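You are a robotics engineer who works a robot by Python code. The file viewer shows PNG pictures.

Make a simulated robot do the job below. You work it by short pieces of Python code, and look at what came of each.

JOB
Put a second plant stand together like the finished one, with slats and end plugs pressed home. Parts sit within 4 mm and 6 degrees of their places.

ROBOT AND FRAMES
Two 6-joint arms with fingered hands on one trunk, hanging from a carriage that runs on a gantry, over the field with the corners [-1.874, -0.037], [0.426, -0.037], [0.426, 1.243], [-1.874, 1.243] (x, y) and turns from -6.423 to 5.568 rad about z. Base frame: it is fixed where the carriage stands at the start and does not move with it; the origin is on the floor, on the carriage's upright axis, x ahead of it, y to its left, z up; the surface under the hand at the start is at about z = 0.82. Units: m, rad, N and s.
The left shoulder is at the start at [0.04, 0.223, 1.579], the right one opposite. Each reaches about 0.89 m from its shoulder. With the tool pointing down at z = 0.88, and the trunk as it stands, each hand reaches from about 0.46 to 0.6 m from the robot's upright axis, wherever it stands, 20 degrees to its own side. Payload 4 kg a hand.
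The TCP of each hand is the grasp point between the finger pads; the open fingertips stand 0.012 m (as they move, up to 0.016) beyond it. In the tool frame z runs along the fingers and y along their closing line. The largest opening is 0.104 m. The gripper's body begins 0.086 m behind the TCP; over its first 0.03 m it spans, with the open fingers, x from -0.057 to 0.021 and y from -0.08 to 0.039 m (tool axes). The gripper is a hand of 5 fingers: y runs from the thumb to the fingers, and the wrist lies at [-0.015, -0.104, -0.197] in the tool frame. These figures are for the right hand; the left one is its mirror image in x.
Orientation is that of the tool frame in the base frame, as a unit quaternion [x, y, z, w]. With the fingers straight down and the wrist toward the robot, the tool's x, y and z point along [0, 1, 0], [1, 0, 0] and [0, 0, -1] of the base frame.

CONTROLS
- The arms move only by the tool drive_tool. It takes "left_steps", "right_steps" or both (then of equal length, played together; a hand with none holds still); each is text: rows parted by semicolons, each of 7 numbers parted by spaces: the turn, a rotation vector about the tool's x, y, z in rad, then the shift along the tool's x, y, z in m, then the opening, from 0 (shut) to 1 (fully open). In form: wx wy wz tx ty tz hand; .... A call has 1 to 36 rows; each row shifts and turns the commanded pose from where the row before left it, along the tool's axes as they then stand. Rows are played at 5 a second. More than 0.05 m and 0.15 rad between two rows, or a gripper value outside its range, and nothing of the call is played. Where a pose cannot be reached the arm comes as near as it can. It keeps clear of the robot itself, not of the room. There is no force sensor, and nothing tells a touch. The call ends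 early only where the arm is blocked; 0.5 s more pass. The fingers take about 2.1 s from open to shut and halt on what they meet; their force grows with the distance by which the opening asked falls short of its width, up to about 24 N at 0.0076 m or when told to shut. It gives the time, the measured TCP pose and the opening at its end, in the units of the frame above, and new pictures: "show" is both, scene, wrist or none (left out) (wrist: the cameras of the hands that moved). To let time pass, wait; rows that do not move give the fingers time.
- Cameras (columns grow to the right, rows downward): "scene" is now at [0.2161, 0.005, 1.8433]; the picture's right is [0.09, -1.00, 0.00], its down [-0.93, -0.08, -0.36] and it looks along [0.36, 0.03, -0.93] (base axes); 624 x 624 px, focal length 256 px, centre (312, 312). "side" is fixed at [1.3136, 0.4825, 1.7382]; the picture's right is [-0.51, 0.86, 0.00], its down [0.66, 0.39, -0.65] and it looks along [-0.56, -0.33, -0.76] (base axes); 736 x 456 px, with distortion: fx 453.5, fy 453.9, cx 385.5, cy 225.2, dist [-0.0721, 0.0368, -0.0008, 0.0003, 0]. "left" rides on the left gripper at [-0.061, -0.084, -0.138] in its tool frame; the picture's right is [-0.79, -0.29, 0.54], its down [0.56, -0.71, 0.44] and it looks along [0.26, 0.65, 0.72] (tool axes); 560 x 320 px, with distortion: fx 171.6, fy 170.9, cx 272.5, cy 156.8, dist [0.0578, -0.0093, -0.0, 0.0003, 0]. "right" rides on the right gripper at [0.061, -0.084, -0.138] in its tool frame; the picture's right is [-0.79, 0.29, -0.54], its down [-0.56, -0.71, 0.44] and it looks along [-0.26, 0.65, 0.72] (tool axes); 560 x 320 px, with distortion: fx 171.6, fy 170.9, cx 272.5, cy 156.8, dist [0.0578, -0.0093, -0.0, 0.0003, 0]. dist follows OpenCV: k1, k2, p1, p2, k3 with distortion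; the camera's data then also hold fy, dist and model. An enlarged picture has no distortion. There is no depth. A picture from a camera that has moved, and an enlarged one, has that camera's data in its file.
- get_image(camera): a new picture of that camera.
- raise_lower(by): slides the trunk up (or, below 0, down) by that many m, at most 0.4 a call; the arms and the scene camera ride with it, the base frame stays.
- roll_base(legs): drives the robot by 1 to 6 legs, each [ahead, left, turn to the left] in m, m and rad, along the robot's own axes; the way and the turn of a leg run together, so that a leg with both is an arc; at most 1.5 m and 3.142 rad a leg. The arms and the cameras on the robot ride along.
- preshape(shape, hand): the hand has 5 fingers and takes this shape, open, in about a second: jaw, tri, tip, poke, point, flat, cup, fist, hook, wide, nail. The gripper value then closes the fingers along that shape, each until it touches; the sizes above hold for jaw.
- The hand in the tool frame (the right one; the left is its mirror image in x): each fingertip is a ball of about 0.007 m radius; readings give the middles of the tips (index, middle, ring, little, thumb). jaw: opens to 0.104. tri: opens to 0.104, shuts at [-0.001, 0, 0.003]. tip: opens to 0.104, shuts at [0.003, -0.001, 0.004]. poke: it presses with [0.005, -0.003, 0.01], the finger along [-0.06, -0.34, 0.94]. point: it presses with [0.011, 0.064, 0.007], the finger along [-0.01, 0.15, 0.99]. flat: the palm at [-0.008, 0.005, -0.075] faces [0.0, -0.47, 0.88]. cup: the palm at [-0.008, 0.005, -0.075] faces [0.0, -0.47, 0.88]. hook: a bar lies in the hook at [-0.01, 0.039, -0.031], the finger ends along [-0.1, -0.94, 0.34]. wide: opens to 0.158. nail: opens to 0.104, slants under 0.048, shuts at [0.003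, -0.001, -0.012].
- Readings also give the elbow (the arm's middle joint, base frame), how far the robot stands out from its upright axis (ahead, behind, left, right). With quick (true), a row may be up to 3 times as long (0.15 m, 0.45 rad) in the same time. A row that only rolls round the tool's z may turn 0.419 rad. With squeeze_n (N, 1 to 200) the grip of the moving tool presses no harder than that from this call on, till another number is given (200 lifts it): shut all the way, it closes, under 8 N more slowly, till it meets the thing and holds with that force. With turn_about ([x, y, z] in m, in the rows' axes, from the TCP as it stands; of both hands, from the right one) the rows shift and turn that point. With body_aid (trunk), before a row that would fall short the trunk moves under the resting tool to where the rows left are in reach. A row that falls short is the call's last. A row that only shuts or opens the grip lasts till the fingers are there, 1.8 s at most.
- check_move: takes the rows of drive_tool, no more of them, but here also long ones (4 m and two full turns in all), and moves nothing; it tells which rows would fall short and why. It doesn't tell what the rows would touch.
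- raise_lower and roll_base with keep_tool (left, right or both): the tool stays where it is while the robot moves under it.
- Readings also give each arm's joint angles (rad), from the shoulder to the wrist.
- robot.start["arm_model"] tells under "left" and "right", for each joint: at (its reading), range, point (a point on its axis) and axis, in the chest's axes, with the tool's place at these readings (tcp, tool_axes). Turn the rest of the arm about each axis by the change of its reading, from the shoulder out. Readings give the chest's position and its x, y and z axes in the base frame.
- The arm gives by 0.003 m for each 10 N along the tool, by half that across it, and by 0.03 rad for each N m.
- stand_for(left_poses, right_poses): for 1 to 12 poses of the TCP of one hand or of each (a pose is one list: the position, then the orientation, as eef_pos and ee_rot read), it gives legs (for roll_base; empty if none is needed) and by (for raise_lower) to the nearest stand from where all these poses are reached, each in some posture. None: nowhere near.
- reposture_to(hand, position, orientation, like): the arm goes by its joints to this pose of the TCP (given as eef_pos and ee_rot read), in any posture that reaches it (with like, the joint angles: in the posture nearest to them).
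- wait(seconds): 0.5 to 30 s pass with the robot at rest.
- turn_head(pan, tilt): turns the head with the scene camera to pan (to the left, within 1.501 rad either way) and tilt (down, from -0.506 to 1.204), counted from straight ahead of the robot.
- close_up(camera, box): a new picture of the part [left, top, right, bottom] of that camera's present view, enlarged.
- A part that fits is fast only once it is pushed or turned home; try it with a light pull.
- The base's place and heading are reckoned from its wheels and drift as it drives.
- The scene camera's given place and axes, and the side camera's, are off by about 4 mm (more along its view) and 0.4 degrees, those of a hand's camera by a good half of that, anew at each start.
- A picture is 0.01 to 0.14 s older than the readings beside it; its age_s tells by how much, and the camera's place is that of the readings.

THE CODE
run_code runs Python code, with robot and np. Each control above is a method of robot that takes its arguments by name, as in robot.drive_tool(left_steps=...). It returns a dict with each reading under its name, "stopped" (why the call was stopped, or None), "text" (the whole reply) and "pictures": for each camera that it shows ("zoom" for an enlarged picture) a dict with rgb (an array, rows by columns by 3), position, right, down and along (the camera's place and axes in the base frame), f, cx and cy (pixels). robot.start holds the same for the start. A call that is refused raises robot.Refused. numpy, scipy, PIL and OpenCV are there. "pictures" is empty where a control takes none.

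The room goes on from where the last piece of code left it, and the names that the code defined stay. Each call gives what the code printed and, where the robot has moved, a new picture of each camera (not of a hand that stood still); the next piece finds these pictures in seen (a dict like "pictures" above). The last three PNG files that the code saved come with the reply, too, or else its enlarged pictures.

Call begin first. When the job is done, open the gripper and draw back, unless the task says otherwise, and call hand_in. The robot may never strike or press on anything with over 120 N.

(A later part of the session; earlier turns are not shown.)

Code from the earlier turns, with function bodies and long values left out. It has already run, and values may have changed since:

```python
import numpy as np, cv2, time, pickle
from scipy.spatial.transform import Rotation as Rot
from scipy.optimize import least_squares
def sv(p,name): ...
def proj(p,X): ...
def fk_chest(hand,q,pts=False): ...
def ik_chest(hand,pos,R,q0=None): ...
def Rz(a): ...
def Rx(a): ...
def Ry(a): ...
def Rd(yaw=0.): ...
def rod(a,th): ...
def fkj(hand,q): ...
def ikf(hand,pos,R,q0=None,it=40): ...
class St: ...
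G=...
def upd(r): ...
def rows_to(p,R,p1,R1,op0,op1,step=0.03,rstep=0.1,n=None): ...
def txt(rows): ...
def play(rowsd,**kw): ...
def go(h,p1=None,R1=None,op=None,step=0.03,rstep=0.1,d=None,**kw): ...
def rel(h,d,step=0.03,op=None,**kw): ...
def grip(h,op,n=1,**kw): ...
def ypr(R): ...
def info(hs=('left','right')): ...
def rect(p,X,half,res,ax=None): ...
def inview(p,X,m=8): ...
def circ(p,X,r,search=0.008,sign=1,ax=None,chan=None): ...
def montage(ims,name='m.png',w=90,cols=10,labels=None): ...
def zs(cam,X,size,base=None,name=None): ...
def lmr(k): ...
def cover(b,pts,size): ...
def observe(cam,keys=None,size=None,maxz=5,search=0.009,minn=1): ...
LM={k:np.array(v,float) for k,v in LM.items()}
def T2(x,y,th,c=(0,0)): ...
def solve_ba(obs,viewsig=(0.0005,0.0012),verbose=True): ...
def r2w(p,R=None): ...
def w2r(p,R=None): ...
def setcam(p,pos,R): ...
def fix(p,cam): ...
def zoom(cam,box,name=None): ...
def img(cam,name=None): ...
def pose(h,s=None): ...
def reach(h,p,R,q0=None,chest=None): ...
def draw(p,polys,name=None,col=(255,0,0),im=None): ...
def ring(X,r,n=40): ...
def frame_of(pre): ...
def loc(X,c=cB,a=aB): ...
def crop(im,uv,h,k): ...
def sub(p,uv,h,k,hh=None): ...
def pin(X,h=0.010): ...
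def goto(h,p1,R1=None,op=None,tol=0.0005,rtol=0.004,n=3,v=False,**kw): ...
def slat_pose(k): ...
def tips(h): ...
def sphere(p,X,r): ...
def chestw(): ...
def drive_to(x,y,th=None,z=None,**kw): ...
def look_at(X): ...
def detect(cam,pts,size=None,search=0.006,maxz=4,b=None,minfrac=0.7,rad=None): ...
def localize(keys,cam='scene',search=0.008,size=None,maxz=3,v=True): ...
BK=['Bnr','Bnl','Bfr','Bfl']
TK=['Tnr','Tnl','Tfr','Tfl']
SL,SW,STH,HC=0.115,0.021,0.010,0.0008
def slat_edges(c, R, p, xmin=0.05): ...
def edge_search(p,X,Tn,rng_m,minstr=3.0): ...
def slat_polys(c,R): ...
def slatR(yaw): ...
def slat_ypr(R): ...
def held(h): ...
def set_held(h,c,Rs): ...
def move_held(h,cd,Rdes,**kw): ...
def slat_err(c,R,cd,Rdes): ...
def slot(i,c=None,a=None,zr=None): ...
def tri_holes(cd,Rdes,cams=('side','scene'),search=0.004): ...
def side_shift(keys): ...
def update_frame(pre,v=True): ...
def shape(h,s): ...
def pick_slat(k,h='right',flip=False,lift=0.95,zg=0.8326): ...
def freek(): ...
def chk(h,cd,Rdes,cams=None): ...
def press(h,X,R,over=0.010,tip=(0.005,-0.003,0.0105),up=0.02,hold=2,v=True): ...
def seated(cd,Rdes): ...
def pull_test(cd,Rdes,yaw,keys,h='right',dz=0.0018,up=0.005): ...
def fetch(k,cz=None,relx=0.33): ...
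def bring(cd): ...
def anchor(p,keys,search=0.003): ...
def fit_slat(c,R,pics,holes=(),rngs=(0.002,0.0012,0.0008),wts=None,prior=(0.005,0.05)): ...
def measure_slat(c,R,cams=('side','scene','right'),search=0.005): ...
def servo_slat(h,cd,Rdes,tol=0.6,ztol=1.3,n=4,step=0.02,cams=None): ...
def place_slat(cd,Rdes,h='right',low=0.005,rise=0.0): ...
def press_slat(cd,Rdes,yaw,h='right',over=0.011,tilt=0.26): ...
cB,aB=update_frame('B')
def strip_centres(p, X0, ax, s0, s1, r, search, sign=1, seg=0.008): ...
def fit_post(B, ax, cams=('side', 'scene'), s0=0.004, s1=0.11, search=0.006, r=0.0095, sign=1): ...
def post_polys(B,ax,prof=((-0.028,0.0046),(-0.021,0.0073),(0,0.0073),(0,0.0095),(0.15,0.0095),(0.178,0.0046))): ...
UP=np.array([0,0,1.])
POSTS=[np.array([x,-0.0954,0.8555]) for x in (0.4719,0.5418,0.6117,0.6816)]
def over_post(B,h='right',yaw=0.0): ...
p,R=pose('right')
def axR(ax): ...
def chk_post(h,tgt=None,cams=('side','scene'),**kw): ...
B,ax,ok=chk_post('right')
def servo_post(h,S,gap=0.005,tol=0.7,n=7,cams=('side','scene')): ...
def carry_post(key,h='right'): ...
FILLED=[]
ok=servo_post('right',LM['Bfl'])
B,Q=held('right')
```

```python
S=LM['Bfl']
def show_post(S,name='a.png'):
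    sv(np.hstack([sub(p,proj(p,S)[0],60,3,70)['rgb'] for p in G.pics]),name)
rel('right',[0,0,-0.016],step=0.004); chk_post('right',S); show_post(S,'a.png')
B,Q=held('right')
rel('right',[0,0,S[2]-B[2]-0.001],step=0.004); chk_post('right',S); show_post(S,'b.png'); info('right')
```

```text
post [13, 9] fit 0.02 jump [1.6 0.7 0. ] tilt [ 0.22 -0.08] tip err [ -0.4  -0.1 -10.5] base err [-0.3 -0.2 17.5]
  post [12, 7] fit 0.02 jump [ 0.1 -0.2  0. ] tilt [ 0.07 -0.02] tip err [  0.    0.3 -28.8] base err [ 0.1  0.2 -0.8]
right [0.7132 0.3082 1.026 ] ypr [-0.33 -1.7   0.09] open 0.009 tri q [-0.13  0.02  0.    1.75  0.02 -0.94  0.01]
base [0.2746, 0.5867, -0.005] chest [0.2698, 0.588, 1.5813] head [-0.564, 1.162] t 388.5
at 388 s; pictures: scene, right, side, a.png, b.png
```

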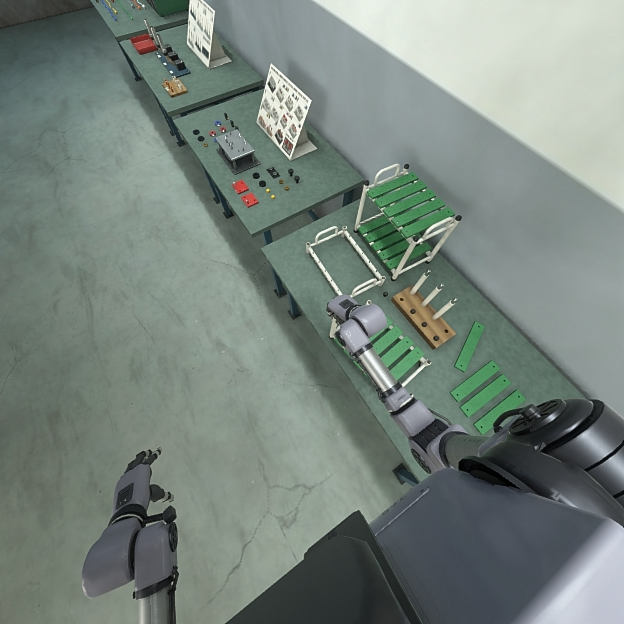

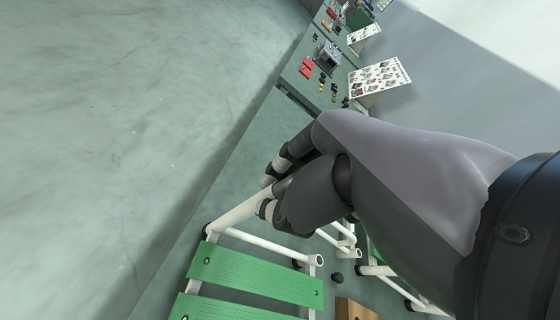

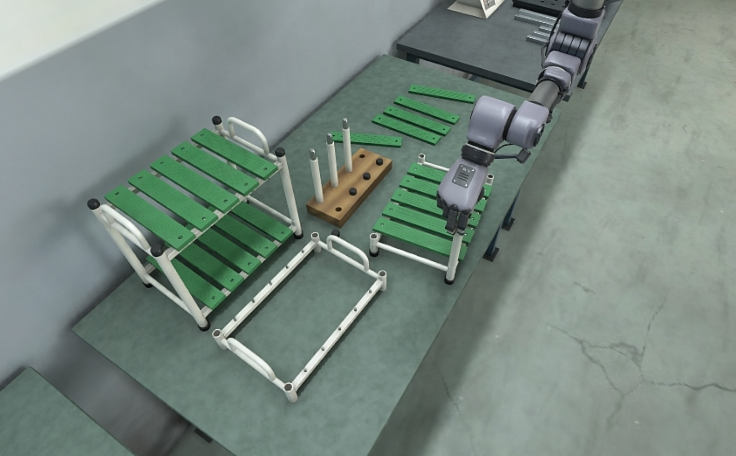

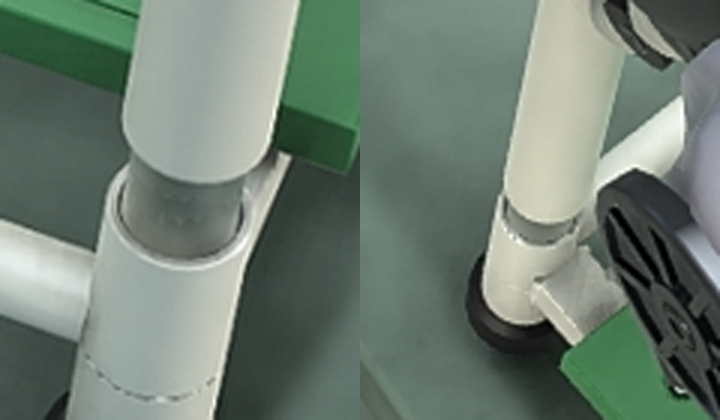

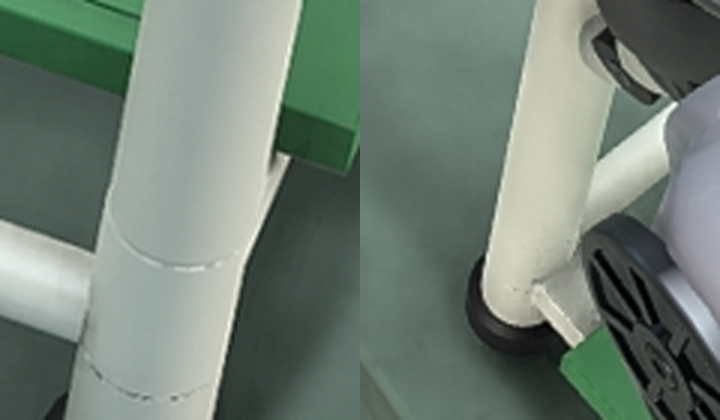

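```python
def push_pull(S,h='right',over=0.008,up=0.006,keys=None):
    p0,_=pose(h); d=np.array([-0.25*over,0,-over])
    rel(h,d,step=0.002); upd(robot.wait(seconds=0.5)); p1,_=pose(h); print('push: moved',((p1-p0)*1e3).round(1),'F~%.0f'%((over+p1[2]-p0[2])/0.0003),G.s[h+'_fingertips'][0],G.s[h+'_fingertips'][4])
    back=(over+p1[2]-p0[2])*0.9
    rel(h,[0.25*over,0,back],step=0.003); p2,_=pose(h)
    a=zs('side',S,123)
    rel(h,[0,0,up],step=0.002); p3,_=pose(h); b=zs('side',S,123); print('pull: rose',((p3-p2)*1e3).round(1))
    rel(h,[0,0,-up],step=0.002); c=zs('side',S,123)
    sv(np.hstack([sub(p,proj(p,S-[0,0,0.025])[0],45,3,80)['rgb'] for p in (a,b,c)]),'c.png')
push_pull(S)
```

```text
push: moved [ 1.1 -1.5 -1.1] F~23 [0.006, 0.0094, 0.0039] [-0.0001, -0.014, 0.0033]
pull: rose [-0.6  0.7  3.1]
at 393 s; pictures: scene, side, c.png
```

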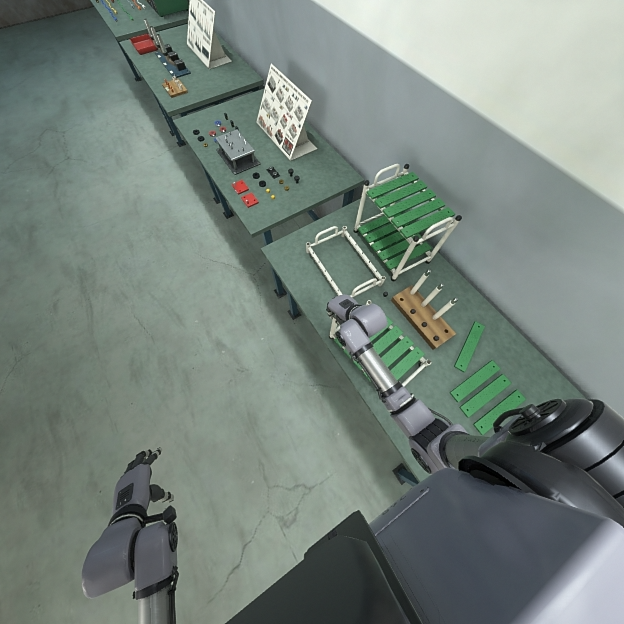

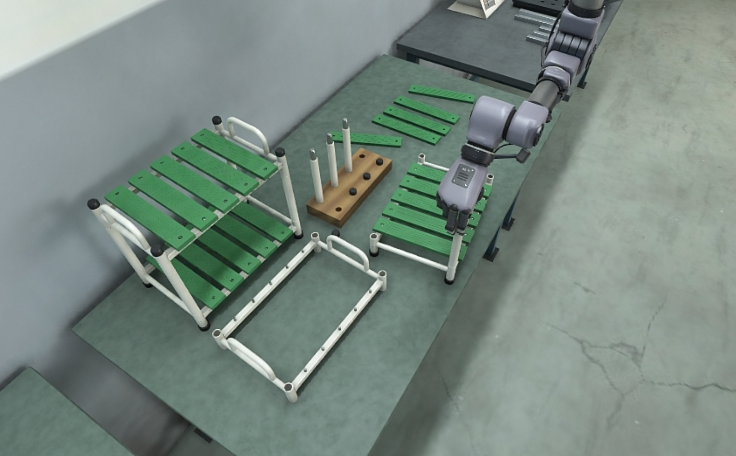

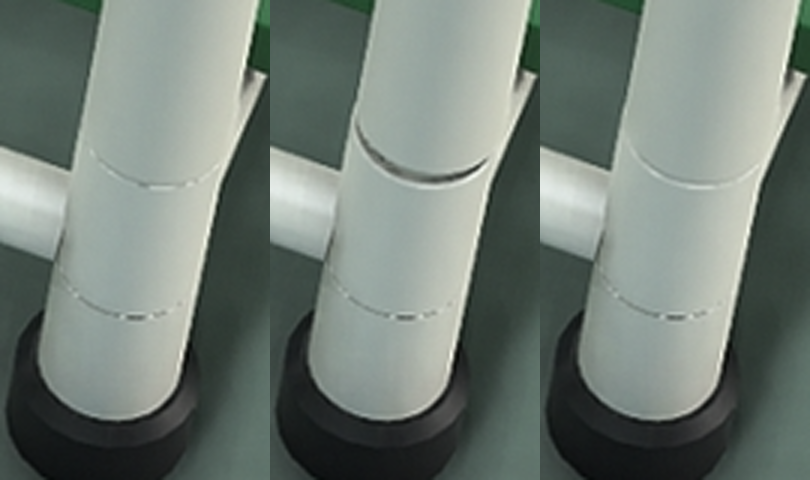

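```python
push_pull(S,over=0.016); info('right')
print(side_shift(['Bnl','Bnr','Bfr']))
```

```text
push: moved [-0.2 -0.8 -5.2] F~36 [0.0062, 0.0077, 0.003] [0.0012, -0.0126, 0.0033]
pull: rose [-1.9 -2.6  4. ]
right [0.7153 0.3087 1.0197] ypr [-0.49 -1.7   0.25] open 0.0071 tri q [-0.13  0.03  0.    1.73  0.02 -0.92  0.01]
base [0.2746, 0.5867, -0.005] chest [0.2721, 0.5878, 1.5807] head [-0.564, 1.162] t 398.0
{'Bnl': [0.1, -0.0], 'Bnr': [0.1, -0.0], 'Bfr': [-0.1, -0.0]}
at 398 s; pictures: scene, right, side, c.png
```

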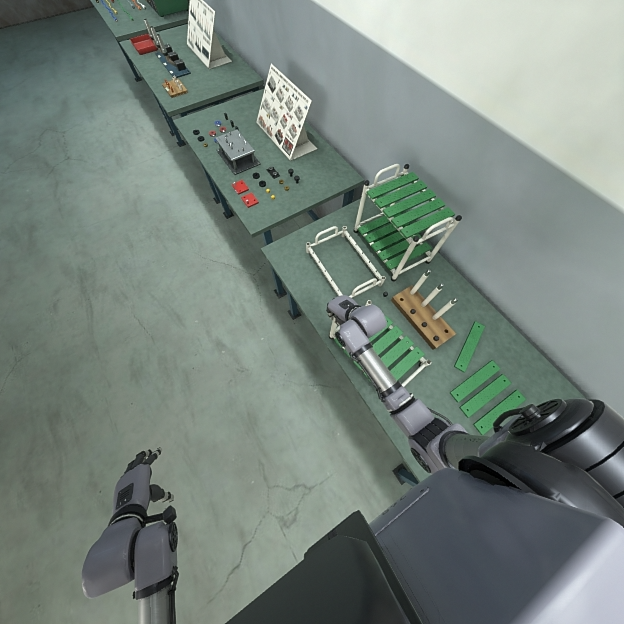

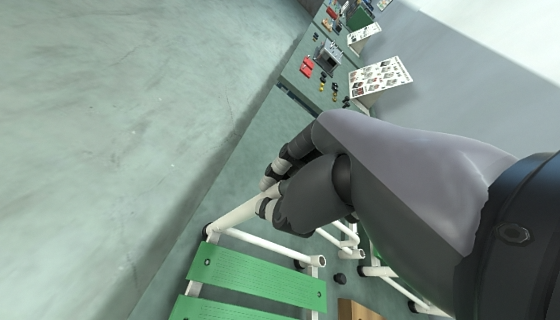

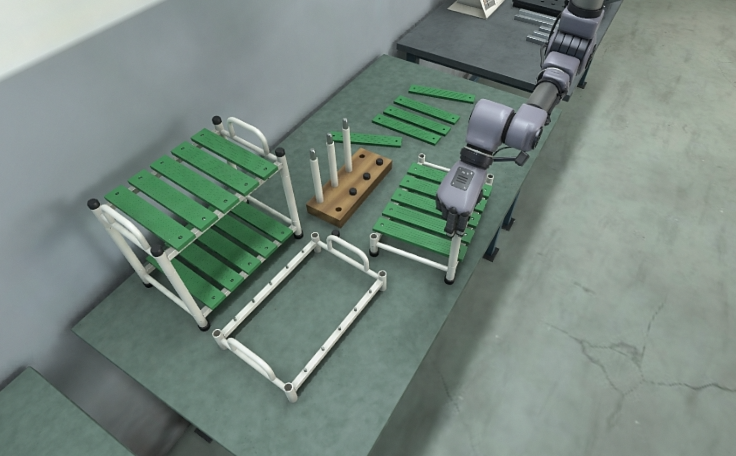

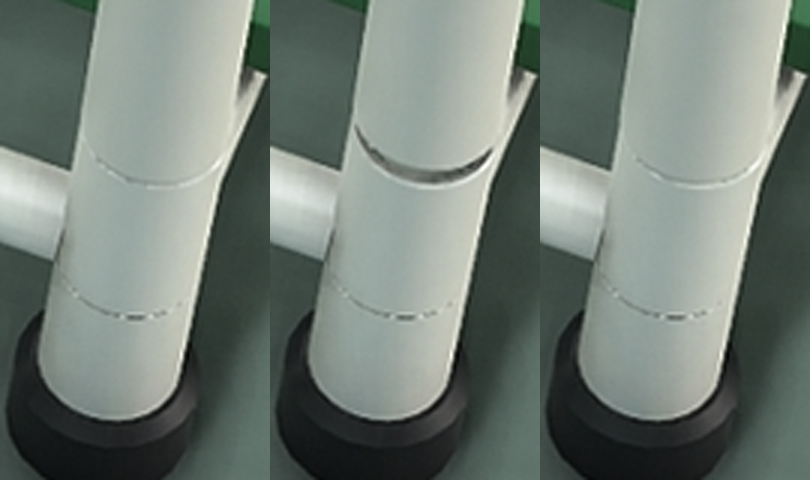

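```python
def release_post(key,h='right'):
    grip(h,0.40); rel(h,[0,0,0.085],step=0.012); FILLED.append(key)
    G.anch=[k for k in BK+TK if k not in FILLED]
    B,ax,n,m=fit_post(LM[key],UP); print('standing',key,((B-LM[key])*1e3).round(1),np.degrees(ax[:2]).round(2),n,'top off',((B+0.178*ax-LM[key])*1e3).round(1))
def upd_B():
    global cB,aB
    ks=[k for k in BK if k not in FILLED]
    print('B shift',side_shift(ks))
release_post('Bfl')
def get_post(i,h='right'):
    B=POSTS[i]; p,R=pose(h); ch,_=chestw()
    go(h,[ch[0]+0.44,ch[1]-0.285,1.13],Rd(0))
    drive_to(B[0]-0.44,B[1]+0.285,0); look_at([0.65,0.0,0.9]); localize(G.anch,maxz=2)
    B,ax,n,m=fit_post(B,UP); print('post',B,ax,n); B[2]=0.8555
    over_post(B); grip(h,0,squeeze_n=200); print('open',G.s[h+'_opening'])
    set_held(h,B,np.eye(3))
    rel(h,[0,0,0.047],step=0.005); B,ax,ok=chk_post(h); return ok and 0.005<G.s[h+'_opening']<0.02
def insert_post(key,h='right'):
    S=LM[key]
    if not servo_post(h,S): print('not aligned'); return False
    rel(h,[0,0,-0.016],step=0.004); B,ax,ok=chk_post(h,S)
    if not ok or np.linalg.norm((B-0.02*ax-S)[:2])>0.0012: show_post(S); return False
    rel(h,[0,0,S[2]-B[2]-0.003],step=0.004); chk_post(h,S); show_post(S); return True
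if get_post(1):
    carry_post('Bnl'); print(insert_post('Bnl'))
```

```text
standing Bfl [ 0.2 -0.   0. ] [-0.06 -0.01] [13, 8] top off [  0.   -0.1 178. ]
localize ['Bfr', 'Tnr', 'Tnl', 'Tfr', 'Tfl', 'Bnr', 'Bnl'] shift mm [-0.   0.2] rot 0.0001 res max 0.59 off [-0.0006  0.001   0.0001]
post [ 0.5416 -0.0954  0.8555] [-0.0002 -0.0001  1.    ] [13, 13]
[ 0.2738 -0.1312 -0.8   ]
open 0.0152
  post [13, 11] fit 0.01 jump [-1.1  0.7  0. ] tilt [ 0.9  -1.09] [ 0.5399 -0.0947  0.9037]
localize ['Bfr', 'Tnr', 'Tnl', 'Tfr', 'Tfl'] shift mm [ 0.5 -0.4] rot -0.0001 res max 0.37 off [-0.0001  0.0007 -0.0001]
  post [13, 11] fit 0.01 jump [-0.7 -1.7  0. ] tilt [-0.17 -0.08] tip err [-0.7 -1.7  0.7] base err [-0.8 -1.7 28.7]
  post [13, 11] fit 0.02 jump [1.2 0.8 0. ] tilt [-0.67 -0.1 ] tip err [ 1.2 -1.3 -0.8] base err [ 0.9 -1.3 27.2]
  post [13, 10] fit 0.02 jump [-0.4  0.6  0. ] tilt [0.54 0.02] tip err [-1.  -0.7  1.2] base err [-0.7 -0.7 29.2]
  post [13, 9] fit 0.01 jump [-0.4 -0.9  0. ] tilt [0.31 0.35] tip err [-0.6 -1.3 -2.1] base err [-0.5 -1.1 25.9]
  post [13, 10] fit 0.01 jump [0.3 1.1 0. ] tilt [-0.32  0.11] tip err [ 1.  -0.3  0.7] base err [ 0.9 -0.2 28.7]
  post [13, 11] fit 0.02 jump [0.1 0.2 0. ] tilt [-0.29 -0.09] tip err [-0.6 -0.4  0.9] base err [-0.7 -0.4 28.9]
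  post [13, 11] fit 0.01 jump [-0.2 -1.9  0. ] tilt [ 0.19 -0.19] tip err [ 0.3  0.2 -0.4] base err [ 0.4  0.2 27.6]
  post [13, 10] fit 0.02 jump [-0.3 -0.1  0. ] tilt [-0.15  0.22] tip err [  1.1  -0.2 -10.4] base err [ 1.  -0.1 17.6]
  post [13, 7] fit 0.02 jump [-2.8 -0.1  0. ] tilt [ 0.76 -0.24] tip err [  0.7   0.1 -25.1] base err [ 1.1 -0.   2.9]
True
at 429 s; pictures: scene, right, left, side, a.png
```

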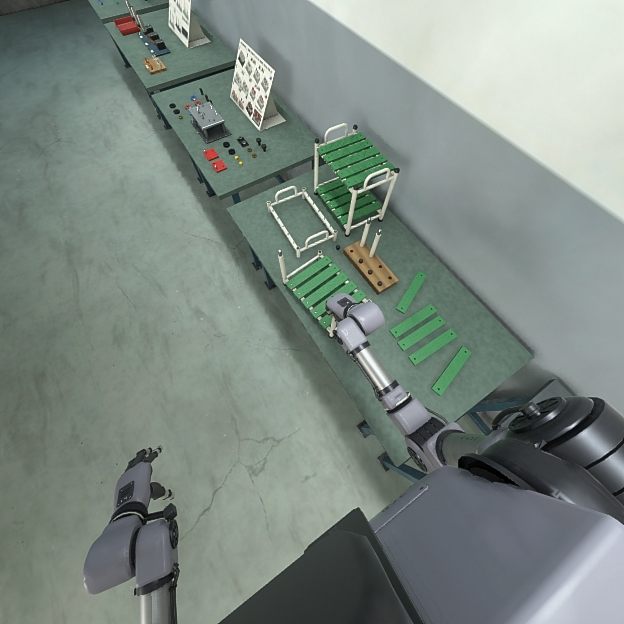

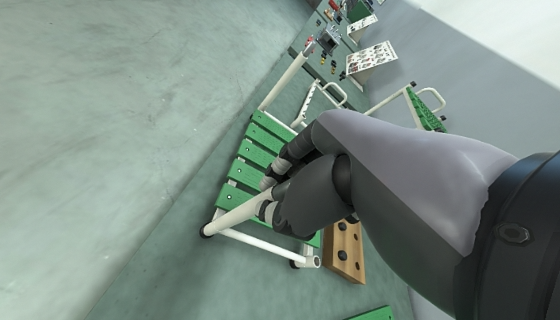

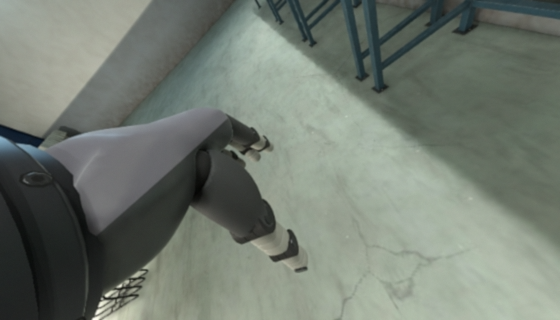

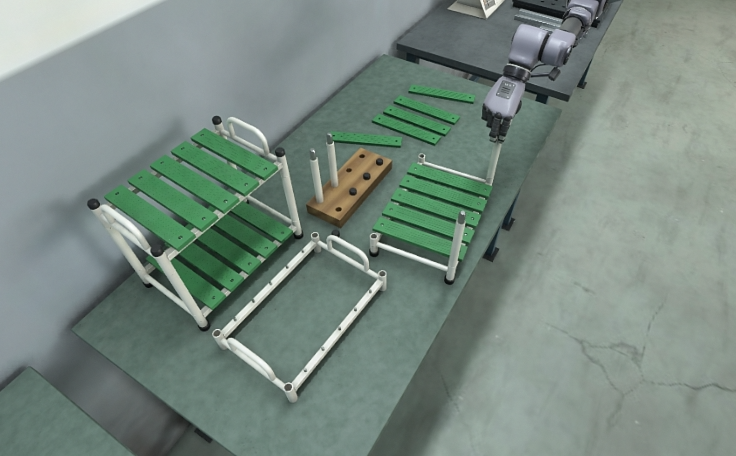

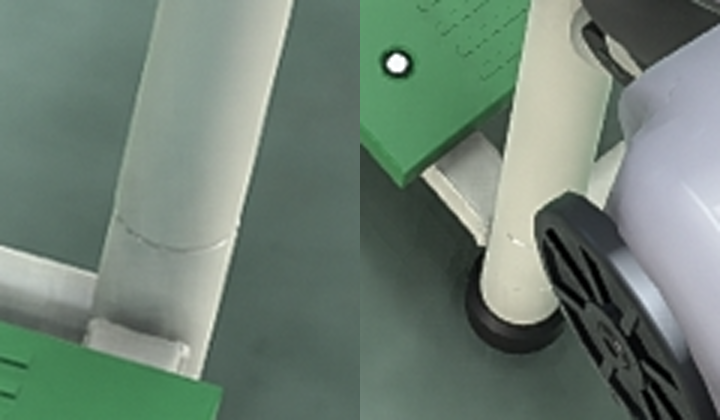

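```python
def upd_B():
    global cB,aB
    A=[];Bm=[]
    D=detect('side',{k:LM[k] for k in BK if k not in FILLED},search=0.006,minfrac=0.8) if len(FILLED)<4 else {}
    for k in D: A.append(LM[k][:2]); Bm.append(D[k]['X'][:2])
    pts={}
    for i in (-2,0,2):
        c,R=slot(i)
        for s in (1,-1): pts['s%d%d'%(i,s)]=c+R@[s*0.1,0,-HC]
    D=detect('side',pts,search=0.006,minfrac=0.5,rad=0.0036,size=170)
    for k in D: A.append(pts[k][:2]); Bm.append(D[k]['X'][:2])
    A=np.array(A);Bm=np.array(Bm); m=A.mean(0)
    f=least_squares(lambda x:((A-m)@Rz(x[2])[:2,:2].T+m+x[:2]-Bm).ravel()/0.0003,[0,0,0],loss='soft_l1')
    for k in BK: LM[k]=np.r_[Rz(f.x[2])[:2,:2]@(LM[k][:2]-m)+m+f.x[:2],LM[k][2]]
    cB,aB=frame_of('B'); print('B moved',(f.x[:2]*1e3).round(1),'%.4f'%f.x[2],len(A),'res %.2f'%(np.abs(f.fun).max()*0.3))
rel('right',[0,0,0.003]); release_post('Bnl'); upd_B()
def insert_post(key,h='right'):
    S=LM[key]
    if not servo_post(h,S,gap=0.007,tol=0.9): print('not aligned'); return False
    rel(h,[0,0,-0.017],step=0.004); B,ax,ok=chk_post(h,S)
    if not ok or np.linalg.norm((B-0.02*ax-S)[:2])>0.0015: show_post(S); return False
    rel(h,[0,0,S[2]-B[2]+0.001],step=0.004); chk_post(h,S); show_post(S); return True
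if get_post(2):
    carry_post('Bfr'); print(insert_post('Bfr'))
```

```text
standing Bnl [ 1.1 -0.   0. ] [-0.33 -0.05] [13, 6] top off [  0.1  -0.2 178. ]
B moved [ 0.1 -0. ] 0.0001 7 res 0.38
localize ['Bfr', 'Tnr', 'Tnl', 'Tfr', 'Tfl', 'Bnr'] shift mm [-0.3  0.4] rot 0.0001 res max 0.58 off [-0.0004  0.001   0.0001]
post [ 0.6116 -0.0953  0.8555] [-0.0002  0.0001  1.    ] [13, 13]
[1.4595 0.7006 0.4   ]
open 0.0117
  post [13, 11] fit 0.02 jump [-0.8  0.8  0. ] tilt [2.12 0.09] [ 0.6097 -0.0958  0.901 ]
localize ['Tnl', 'Tfr', 'Tfl'] shift mm [0.3 0.2] rot -0.0001 res max 0.45 off [-0.0001  0.0013 -0.0001]
  post [13, 12] fit 0.01 jump [-0.2 -0.   0. ] tilt [-0.65 -0.3 ] tip err [ 0.2 -0.3  0.6] base err [-0.1 -0.5 28.6]
  post [13, 11] fit 0.01 jump [0.3 0.3 0. ] tilt [-0.39  0.11] tip err [ 0.4 -1.3  1. ] base err [ 0.2 -1.3 29. ]
  post [13, 10] fit 0.01 jump [-0.6 -0.7  0. ] tilt [0.33 0.25] tip err [-0.7 -1.5  0.2] base err [-0.5 -1.3 28.2]
  post [13, 12] fit 0.01 jump [0.  0.5 0. ] tilt [ 0.1  -0.17] tip err [0.1 0.2 0.3] base err [ 0.2  0.1 28.3]
  post [13, 12] fit 0.01 jump [ 0.6 -1.1  0. ] tilt [ 0.16 -0.2 ] tip err [ -0.5   0.  -11. ] base err [-0.4 -0.1 17. ]
  post [13, 11] fit 0.01 jump [-0.2  1.2  0. ] tilt [ 0.2  -0.12] tip err [ -0.4  -0.1 -26. ] base err [-0.3 -0.2  2. ]
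True
at 458 s; pictures: scene, right, left, side, a.png
```

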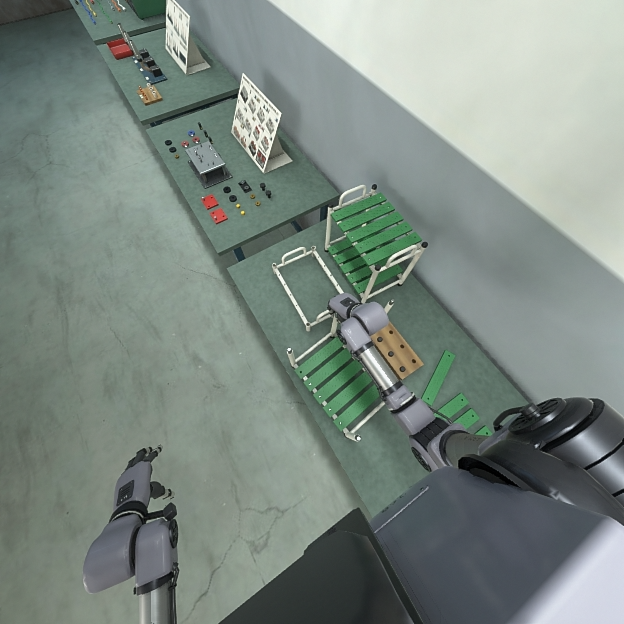

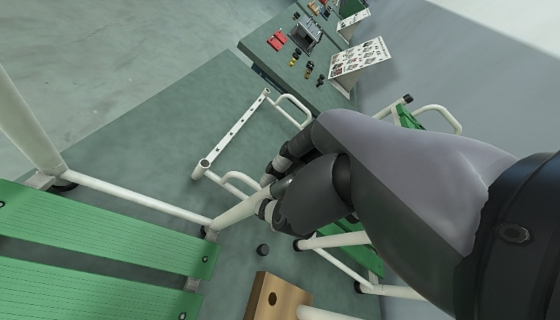

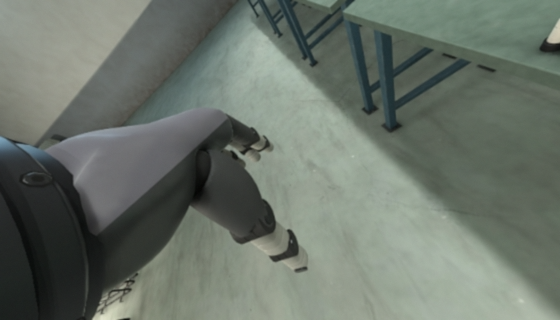

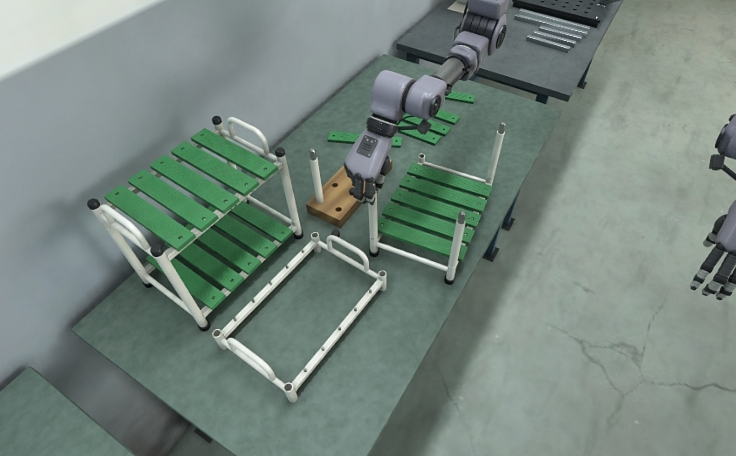

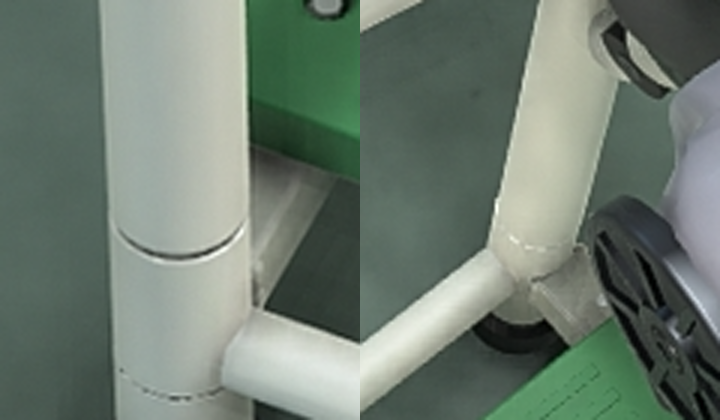

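```python
rel('right',[0,0,-0.004],step=0.002); release_post('Bfr'); upd_B()
rel('right',[0,0,0.02]); ch,_=chestw(); drive_to(ch[0]-0.09,ch[1]-0.03,0)
if get_post(3):
    rel('right',[-0.02,0,0.01])
    carry_post('Bnr'); print(insert_post('Bnr'))
```

```text
standing Bfr [-0.1 -0.2  0. ] [-0.03  0.01] [13, 13] top off [ -0.2  -0.2 178. ]
B moved [0. 0.] -0.0001 6 res 0.39
localize ['Tnr', 'Tnl', 'Tfr', 'Tfl', 'Bnr'] shift mm [-0.3 -0.1] rot 0.0002 res max 0.54 off [-0.0004  0.0011  0.0001]
post [ 0.6814 -0.0952  0.8555] [0.0001 0.0003 1.    ] [13, 13]
[-0.7884 -0.7036 -0.1   ]
open 0.0097
  post [13, 12] fit 0.01 jump [-3.9  0.3  0. ] tilt [ 1.46 -0.56] [ 0.6787 -0.0949  0.9028]
localize ['Tnr', 'Tnl', 'Tfr', 'Tfl'] shift mm [ 0.7 -0.3] rot -0.0000 res max 0.27 off [0.0004 0.0008 0.0001]
  post [13, 12] fit 0.01 jump [-1.3  0.4  0. ] tilt [ 0.22 -0.19] tip err [-1.1  0.5 -2.2] base err [-1.   0.4 25.8]
  post [13, 12] fit 0.01 jump [-0.9 -0.1  0. ] tilt [-0.09 -0.11] tip err [-0.4  0.1  1.2] base err [-0.4  0.  29.2]
  post [13, 12] fit 0.02 jump [2.5 0.3 0. ] tilt [-0.42 -0.05] tip err [ 0.4  0.1 -9.8] base err [ 0.2  0.  18.2]
  post [13, 11] fit 0.02 jump [0.8 1.1 0. ] tilt [-0.48 -0.06] tip err [  0.7  -0.  -26.1] base err [ 0.5 -0.   1.9]
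True
at 486 s; pictures: scene, right, left, side, a.png
```

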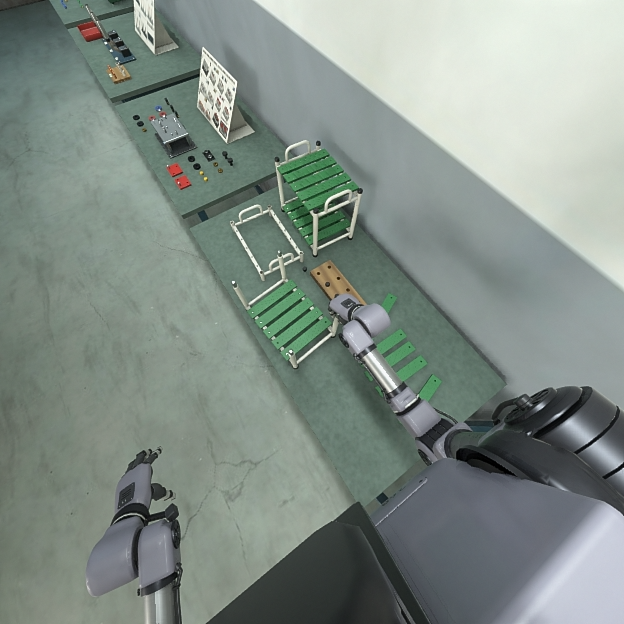

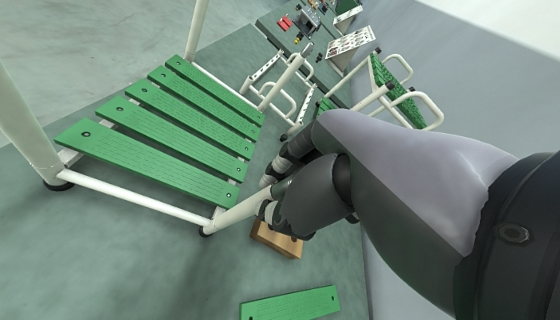

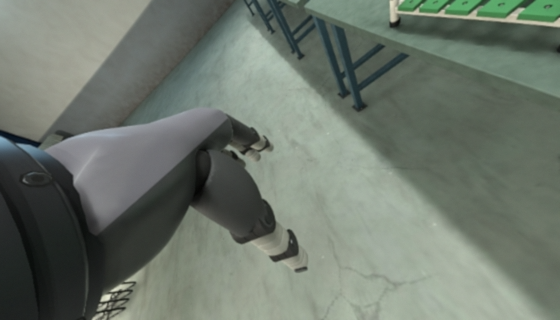

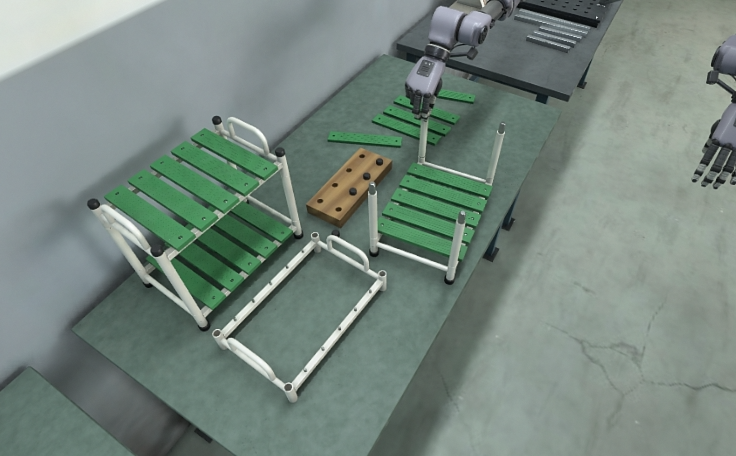

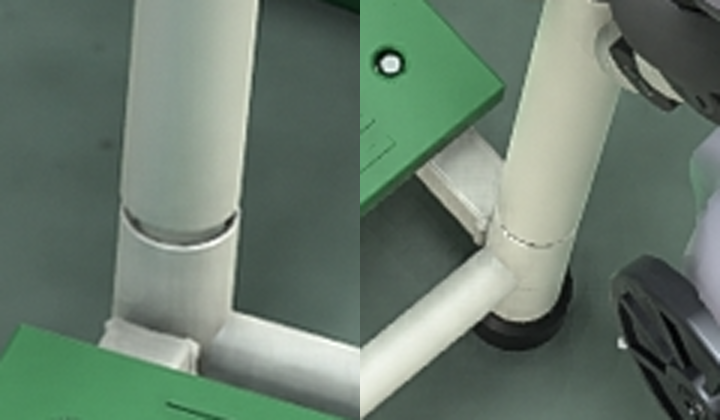

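```python
rel('right',[0,0,-0.004],step=0.002); release_post('Bnr'); upd_B()
rel('right',[0,0,0.03])
cT,aT=update_frame('T')
Ts=zs('side',cT+Rz(aT)@[0,0.1,-0.015],123); Tc=anchor(zs('scene',cT+Rz(aT)@[0,0.05,-0.015],104),TK)
o=[]
for p in (Ts,Tc):
  for x,y in ((0,0.1),(-0.056,0.1)):
    X=cT+Rz(aT)@[x,y,-0.0177]
    o.append(draw(sub(p,proj(p,X+[0,0,0.004])[0],18,7,22),pin(X,0.009)))
sv(np.hstack(o),'a.png')
def arm_pts(h,p,R,chest):
    q,e,mg=reach(h,p,R,None,chest); _,_,_,P=fkj(h,q); C=Rz(chest[3]); P=P@C.T+chest[:3]
    A=[C@a for a in (fkj(h,q)[2][3:,:].T/0.2)]
    return q,e,mg,P,A
def clearance(h,p,R,chest,obs):
    q,e,mg,P,A=arm_pts(h,np.array(p),R,np.array(chest))
    f0=P[3]; ax=A[3]*np.sign(A[3]@(P[4]-P[3])); f1=f0+ax*(ax@(P[4]-f0))
    caps=[(P[2],f0,0.06),(f0,f1,0.04),(f1,P[4],0.05),(P[4],np.array(p)+R@[-0.015,-0.02,-0.08],0.05),(np.array(p)+R@[0.061*(1 if h=='right' else -1),-0.084,-0.138],)*2+(0.03,)]
    out={}
    for k,(a,b,r) in obs.items():
        O=np.linspace(a,b,25); out[k]=round(min(np.linalg.norm(np.linspace(c0,c1,25)[:,None]-O[None],axis=2).min()-rr-r for c0,c1,rr in caps),3)
    return q.round(2),round(e,4),out
OBST={k:(LM[k],LM[k]+[0,0,0.178],0.01) for k in BK}
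OBST['Fpost']=(np.array([0.787,-0.088,0.82]),np.array([0.787,-0.088,1.11]),0.012); OBST['Fshelf']=(np.array([0.82,-0.08,1.09]),np.array([1.08,-0.097,1.09]),0.005); OBST['Fhandle']=(np.array([0.784,-0.14,1.135]),np.array([0.778,-0.24,1.135]),0.008)
for cz in (1.50,1.54,1.58):
  for by in (0.30,0.36):
    for P,R in [(cT+[0,0,-0.005],Rd(aT)),(cT+[0,-0.087,-0.008],Rd(aT)@Rx(-0.26)),(cT+[0,0.087,-0.008],Rd(aT)@Rx(-0.26)),(cT+[0,0,0.27],Rd(aT))]:
        print(cz,by,P.round(2),*clearance('right',P,R,[0.424,by,cz,0],OBST))
```

```text
standing Bnr [0.5 0.  0. ] [-0.03  0.01] [13, 11] top off [  0.4   0.1 178. ]
B moved [-0.  0.] 0.0002 5 res 0.42
frame T ['Tnr', 'Tnl', 'Tfr', 'Tfl'] moved [0. 0.] -0.0001 res 0.11
1.5 0.3 [0.97 0.07 0.88] [ 0.21 -0.09  0.    1.12 -0.19 -0.69  0.16] 0.0001 {'Bnr': np.float64(0.112), 'Bnl': np.float64(0.186), 'Bfr': np.float64(-0.02), 'Bfl': np.float64(0.138), 'Fpost': np.float64(0.103), 'Fshelf': np.float64(0.088), 'Fhandle': np.float64(0.165)}
1.5 0.3 [ 0.97 -0.02  0.87] [ 0.11  0.08  0.    1.12  0.01 -0.33  0.08] 0.0 {'Bnr': np.float64(0.08), 'Bnl': np.float64(0.206), 'Bfr': np.float64(0.017), 'Bfl': np.float64(0.211), 'Fpost': np.float64(0.007), 'Fshelf': np.float64(0.023), 'Fhandle': np.float64(0.097)}
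1.5 0.3 [0.97 0.16 0.87] [ 0.11 -0.22  0.    0.97 -0.93 -0.25  0.79] 0.0001 {'Bnr': np.float64(0.102), 'Bnl': np.float64(0.137), 'Bfr': np.float64(0.028), 'Bfl': np.float64(0.071), 'Fpost': np.float64(0.177), 'Fshelf': np.float64(0.181), 'Fhandle': np.float64(0.249)}
1.5 0.3 [0.97 0.07 1.15] [ 0.32 -0.17  0.    1.9  -0.19 -1.57 -0.  ] 0.0 {'Bnr': np.float64(0.155), 'Bnl': np.float64(0.203), 'Bfr': np.float64(0.09), 'Bfl': np.float64(0.159), 'Fpost': np.float64(0.182), 'Fshelf': np.float64(0.145), 'Fhandle': np.float64(0.212)}
1.5 0.36 [0.97 0.07 0.88] [ 0.21  0.03  0.    1.12 -0.02 -0.69  0.08] 0.0 {'Bnr': np.float64(0.119), 'Bnl': np.float64(0.176), 'Bfr': np.float64(-0.016), 'Bfl': np.float64(0.127), 'Fpost': np.float64(0.103), 'Fshelf': np.float64(0.088), 'Fhandle': np.float64(0.165)}
1.5 0.36 [ 0.97 -0.02  0.87] [ 0.14  0.19  0.    1.09  0.28 -0.33 -0.09] 0.0 {'Bnr': np.float64(0.089), 'Bnl': np.float64(0.197), 'Bfr': np.float64(0.012), 'Bfl': np.float64(0.199), 'Fpost': np.float64(0.007), 'Fshelf': np.float64(0.023), 'Fhandle': np.float64(0.097)}
1.5 0.36 [0.97 0.16 0.87] [ 0.1  -0.13  0.    1.06 -0.53 -0.29  0.45] 0.0 {'Bnr': np.float64(0.114), 'Bnl': np.float64(0.116), 'Bfr': np.float64(0.028), 'Bfl': np.float64(0.056), 'Fpost': np.float64(0.177), 'Fshelf': np.float64(0.181), 'Fhandle': np.float64(0.249)}
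1.5 0.36 [0.97 0.07 1.15] [ 0.31  0.06  0.    1.92  0.01 -1.58  0.07] 0.0 {'Bnr': np.float64(0.147), 'Bnl': np.float64(0.207), 'Bfr': np.float64(0.085), 'Bfl': np.float64(0.169), 'Fpost': np.float64(0.179), 'Fshelf': np.float64(0.145), 'Fhandle': np.float64(0.212)}
1.54 0.3 [0.97 0.07 0.88] [ 0.27 -0.08  0.    0.89 -0.23 -0.52  0.22] 0.0 {'Bnr': np.float64(0.155), 'Bnl': np.float64(0.222), 'Bfr': np.float64(-0.005), 'Bfl': np.float64(0.148), 'Fpost': np.float64(0.103), 'Fshelf': np.float64(0.088), 'Fhandle': np.float64(0.165)}
1.54 0.3 [ 0.97 -0.02  0.87] [ 0.19  0.07  0.    0.87  0.02 -0.16  0.07] 0.0 {'Bnr': np.float64(0.13), 'Bnl': np.float64(0.236), 'Bfr': np.float64(0.016), 'Bfl': np.float64(0.21), 'Fpost': np.float64(0.007), 'Fshelf': np.float64(0.023), 'Fhandle': np.float64(0.097)}
1.54 0.3 [0.97 0.16 0.87] [ 0.19 -0.1   0.    0.68 -1.86 -0.13  1.83] 0.0001 {'Bnr': np.float64(0.129), 'Bnl': np.float64(0.195), 'Bfr': np.float64(-0.026), 'Bfl': np.float64(0.122), 'Fpost': np.float64(0.162), 'Fshelf': np.float64(0.181), 'Fhandle': np.float64(0.243)}
1.54 0.3 [0.97 0.07 1.15] [ 0.26 -0.16  0.    1.83 -0.18 -1.45  0.01] 0.0 {'Bnr': np.float64(0.16), 'Bnl': np.float64(0.207), 'Bfr': np.float64(0.114), 'Bfl': np.float64(0.179), 'Fpost': np.float64(0.182), 'Fshelf': np.float64(0.145), 'Fhandle': np.float64(0.212)}
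1.54 0.36 [0.97 0.07 0.88] [ 0.28  0.03  0.    0.89 -0.03 -0.53  0.08] 0.0 {'Bnr': np.float64(0.163), 'Bnl': np.float64(0.212), 'Bfr': np.float64(0.002), 'Bfl': np.float64(0.134), 'Fpost': np.float64(0.103), 'Fshelf': np.float64(0.088), 'Fhandle': np.float64(0.165)}
1.54 0.36 [ 0.97 -0.02  0.87] [ 0.23  0.18  0.    0.86  0.46 -0.21 -0.3 ] 0.0001 {'Bnr': np.float64(0.142), 'Bnl': np.float64(0.231), 'Bfr': np.float64(0.018), 'Bfl': np.float64(0.198), 'Fpost': np.float64(0.007), 'Fshelf': np.float64(0.023), 'Fhandle': np.float64(0.097)}
1.54 0.36 [0.97 0.16 0.87] [ 0.17  0.    0.    0.72 -1.81 -0.05  1.85] 0.0001 {'Bnr': np.float64(0.13), 'Bnl': np.float64(0.178), 'Bfr': np.float64(-0.023), 'Bfl': np.float64(0.121), 'Fpost': np.float64(0.161), 'Fshelf': np.float64(0.181), 'Fhandle': np.float64(0.249)}
1.54 0.36 [0.97 0.07 1.15] [ 0.25  0.05  0.    1.85  0.01 -1.46  0.07] 0.0 {'Bnr': np.float64(0.153), 'Bnl': np.float64(0.209), 'Bfr': np.float64(0.11), 'Bfl': np.float64(0.185), 'Fpost': np.float64(0.182), 'Fshelf': np.float64(0.145), 'Fhandle': np.float64(0.212)}
1.58 0.3 [0.97 0.07 0.88] [ 0.39 -0.07  0.    0.51 -0.39 -0.27  0.41] 0.0 {'Bnr': np.float64(0.216), 'Bnl': np.float64(0.276), 'Bfr': np.float64(0.01), 'Bfl': np.float64(0.158), 'Fpost': np.float64(0.103), 'Fshelf': np.float64(0.088), 'Fhandle': np.float64(0.165)}
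1.58 0.3 [ 0.97 -0.02  0.87] [ 0.37  0.06  0.    0.42 -0.02  0.12  0.09] 0.0 {'Bnr': np.float64(0.201), 'Bnl': np.float64(0.293), 'Bfr': np.float64(0.021), 'Bfl': np.float64(0.214), 'Fpost': np.float64(0.007), 'Fshelf': np.float64(0.023), 'Fhandle': np.float64(0.097)}
1.58 0.3 [0.97 0.16 0.87] [ 0.35 -0.02  0.    0.39 -2.74 -0.18  2.77] 0.0 {'Bnr': np.float64(0.189), 'Bnl': np.float64(0.263), 'Bfr': np.float64(-0.03), 'Bfl': np.float64(0.123), 'Fpost': np.float64(0.119), 'Fshelf': np.float64(0.133), 'Fhandle': np.float64(0.193)}
1.58 0.3 [0.97 0.07 1.15] [ 0.22 -0.14  0.    1.76 -0.17 -1.33  0.03] 0.0 {'Bnr': np.float64(0.174), 'Bnl': np.float64(0.221), 'Bfr': np.float64(0.138), 'Bfl': np.float64(0.199), 'Fpost': np.float64(0.182), 'Fshelf': np.float64(0.145), 'Fhandle': np.float64(0.212)}
1.58 0.36 [0.97 0.07 0.88] [ 0.41  0.02  0.    0.53 -0.05 -0.29  0.1 ] 0.0001 {'Bnr': np.float64(0.228), 'Bnl': np.float64(0.272), 'Bfr': np.float64(0.025), 'Bfl': np.float64(0.15), 'Fpost': np.float64(0.103), 'Fshelf': np.float64(0.088), 'Fhandle': np.float64(0.165)}
1.58 0.36 [ 0.97 -0.02  0.87] [ 0.41  0.23  0.    0.53  1.42 -0.16 -1.26] 0.0001 {'Bnr': np.float64(0.225), 'Bnl': np.float64(0.31), 'Bfr': np.float64(0.075), 'Bfl': np.float64(0.235), 'Fpost': np.float64(0.007), 'Fshelf': np.float64(0.016), 'Fhandle': np.float64(0.095)}
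1.58 0.36 [0.97 0.16 0.87] [ 0.32 -0.09  0.    0.47 -0.27  0.12  0.26] 0.0395 {'Bnr': np.float64(0.205), 'Bnl': np.float64(0.219), 'Bfr': np.float64(0.021), 'Bfl': np.float64(0.071), 'Fpost': np.float64(0.163), 'Fshelf': np.float64(0.169), 'Fhandle': np.float64(0.238)}
1.58 0.36 [0.97 0.07 1.15] [ 0.21  0.05  0.    1.77  0.   -1.34  0.07] 0.0 {'Bnr': np.float64(0.169), 'Bnl': np.float64(0.22), 'Bfr': np.float64(0.135), 'Bfl': np.float64(0.202), 'Fpost': np.float64(0.182), 'Fshelf': np.float64(0.145), 'Fhandle': np.float64(0.212)}
at 491 s; pictures: scene, right, side, a.png
```

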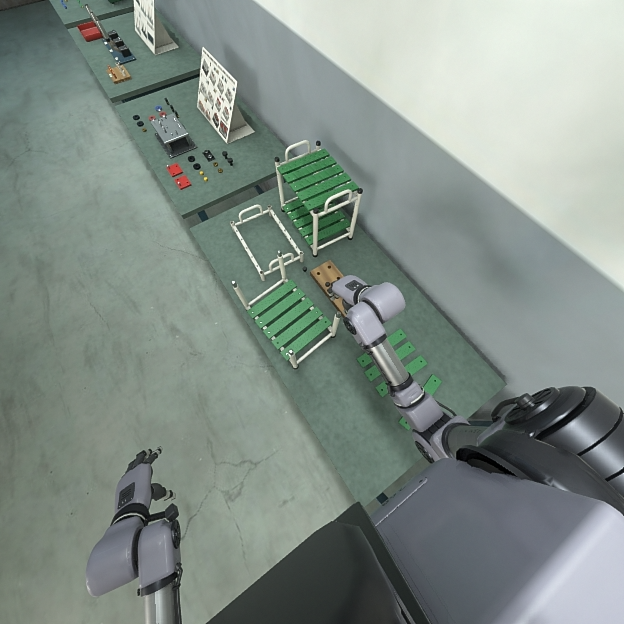

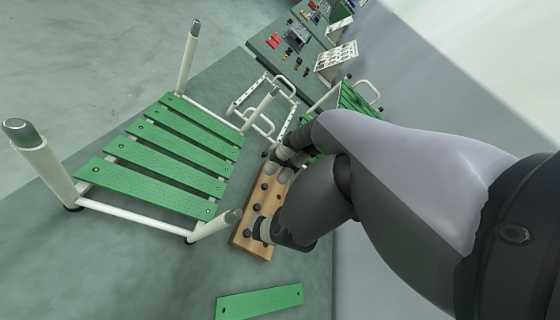

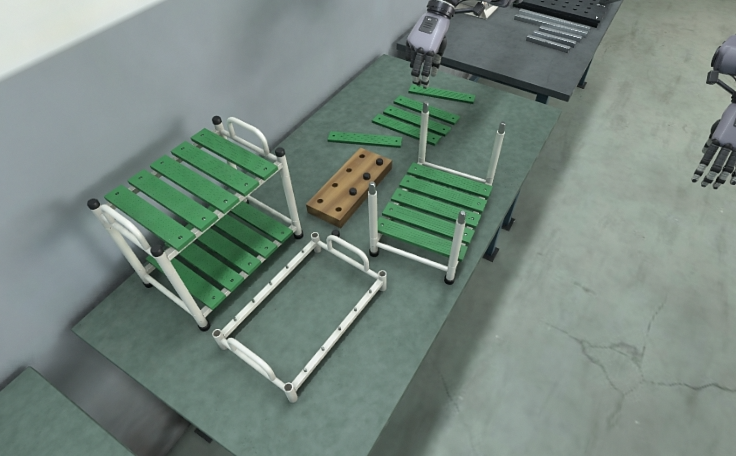

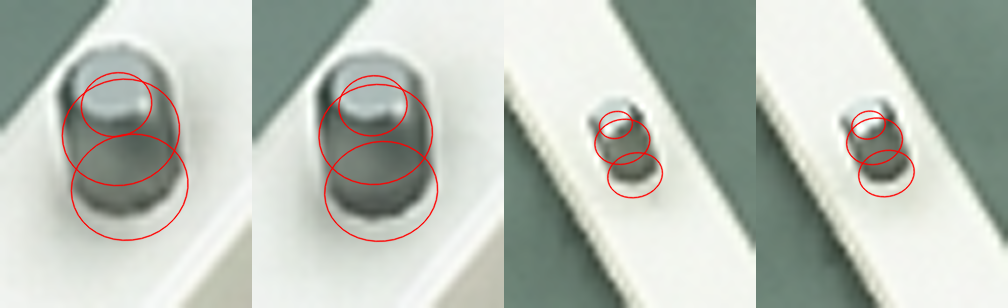

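```python
ZRT=cT[2]-0.0155
cdT,RdT=slot(0,cT,aT,ZRT); print(cdT)
res=[]
for h in ('right','left'):
  for cz in (1.46,1.50,1.54):
    for th in ((0,-0.25,-0.5,-0.75,-1.0) if h=='right' else (0,-0.4,-0.8,-1.2,-1.57)):
      for by in np.arange(-0.03,0.85,0.06):
        ch=[0.424,by,cz,th]; worst=9; ok=True; qs=[]
        for P in (cdT,cdT+[0,0,0.28]):
            q,e,o=clearance(h,P,Rd(aT),ch,OBST); qs.append(q)
            if e>1e-3 or q[1]<-0.14 or abs(q[5])<0.3 or abs(q[5])>1.85 or q[3]<0.55: ok=False;break
            worst=min(worst,min(o.values()))
        if ok: res.append((worst,h,cz,th,round(by,2),qs[0],qs[1]))
res.sort(key=lambda r:-r[0])
for h in ('right','left'):
    for r in [r for r in res if r[1]==h][:8]: print(*r)
```

```text
[0.9656 0.0682 0.8751]
0.043 right 1.54 0 0.51 [ 0.44  0.28  0.    0.62  0.55 -0.47 -0.39] [ 0.22  0.54  0.    1.74  0.47 -1.3   0.15]
0.041 right 1.46 0 0.63 [ 0.49  0.51  0.    0.69  0.8  -0.68 -0.54] [ 0.33  0.89  0.    1.59  0.84 -1.27  0.08]
0.037 right 1.5 0 0.57 [ 0.43  0.4   0.    0.72  0.66 -0.59 -0.44] [ 0.26  0.74  0.    1.7   0.67 -1.28  0.15]
0.026 right 1.5 -0.25 0.45 [ 0.55 -0.02  0.    0.66  0.16 -0.57 -0.29] [ 0.53 -0.04  0.    1.61  0.07 -1.5  -0.16]
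0.021 right 1.46 -0.25 0.51 [ 0.56  0.08  0.    0.78  0.29 -0.72 -0.36] [ 0.62  0.12  0.    1.58  0.23 -1.57 -0.15]
0.02 right 1.54 0 0.45 [ 0.34  0.18  0.    0.8   0.28 -0.51 -0.14] [ 0.24  0.36  0.    1.82  0.3  -1.4   0.14]
0.013 right 1.5 0 0.51 [ 0.31  0.31  0.    0.93  0.43 -0.64 -0.2 ] [ 0.26  0.58  0.    1.81  0.51 -1.4   0.19]
0.011 right 1.46 0 0.57 [ 0.33  0.43  0.    0.98  0.58 -0.73 -0.26] [ 0.3   0.79  0.    1.75  0.71 -1.36  0.19]
0.018 left 1.54 -1.57 0.39 [-0.1   0.33  0.    1.12 -0.37 -1.03  1.74] [-0.43  1.02  0.    2.15  0.3  -1.75  1.97]
0.018 left 1.54 -1.57 0.45 [ 0.11  0.3   0.    0.9  -0.41 -0.99  1.71] [-0.06  0.67  0.    1.93  0.03 -1.84  1.56]
0.014 left 1.54 -1.2 0.39 [ 0.3   0.05  0.    0.73 -0.72 -0.86  1.56] [ 0.27  0.08  0.    1.74 -0.51 -1.69  0.98]
0.011 left 1.5 -1.2 0.45 [ 0.44  0.01  0.    0.66 -0.73 -0.93  1.53] [ 0.47  0.01  0.    1.58 -0.58 -1.71  0.95]
0.011 left 1.54 -1.2 0.21 [-0.22  0.21  0.    1.3  -0.51 -0.89  1.5 ] [-0.34  0.59  0.    2.28 -0.08 -1.75  1.38]
0.011 left 1.54 -1.2 0.33 [ 0.1   0.1   0.    0.99 -0.63 -0.91  1.49] [ 0.11  0.18  0.    1.94 -0.41 -1.74  1.01]
0.009 left 1.54 -1.2 0.27 [-0.06  0.15  0.    1.17 -0.57 -0.91  1.47] [-0.08  0.33  0.    2.12 -0.27 -1.78  1.11]
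-0.009 left 1.5 -1.2 0.39 [ 0.23  0.05  0.    0.98 -0.64 -1.01  1.42] [ 0.32  0.08  0.    1.8  -0.51 -1.79  0.92]
at 491 s; pictures: none, as the robot has not moved
```

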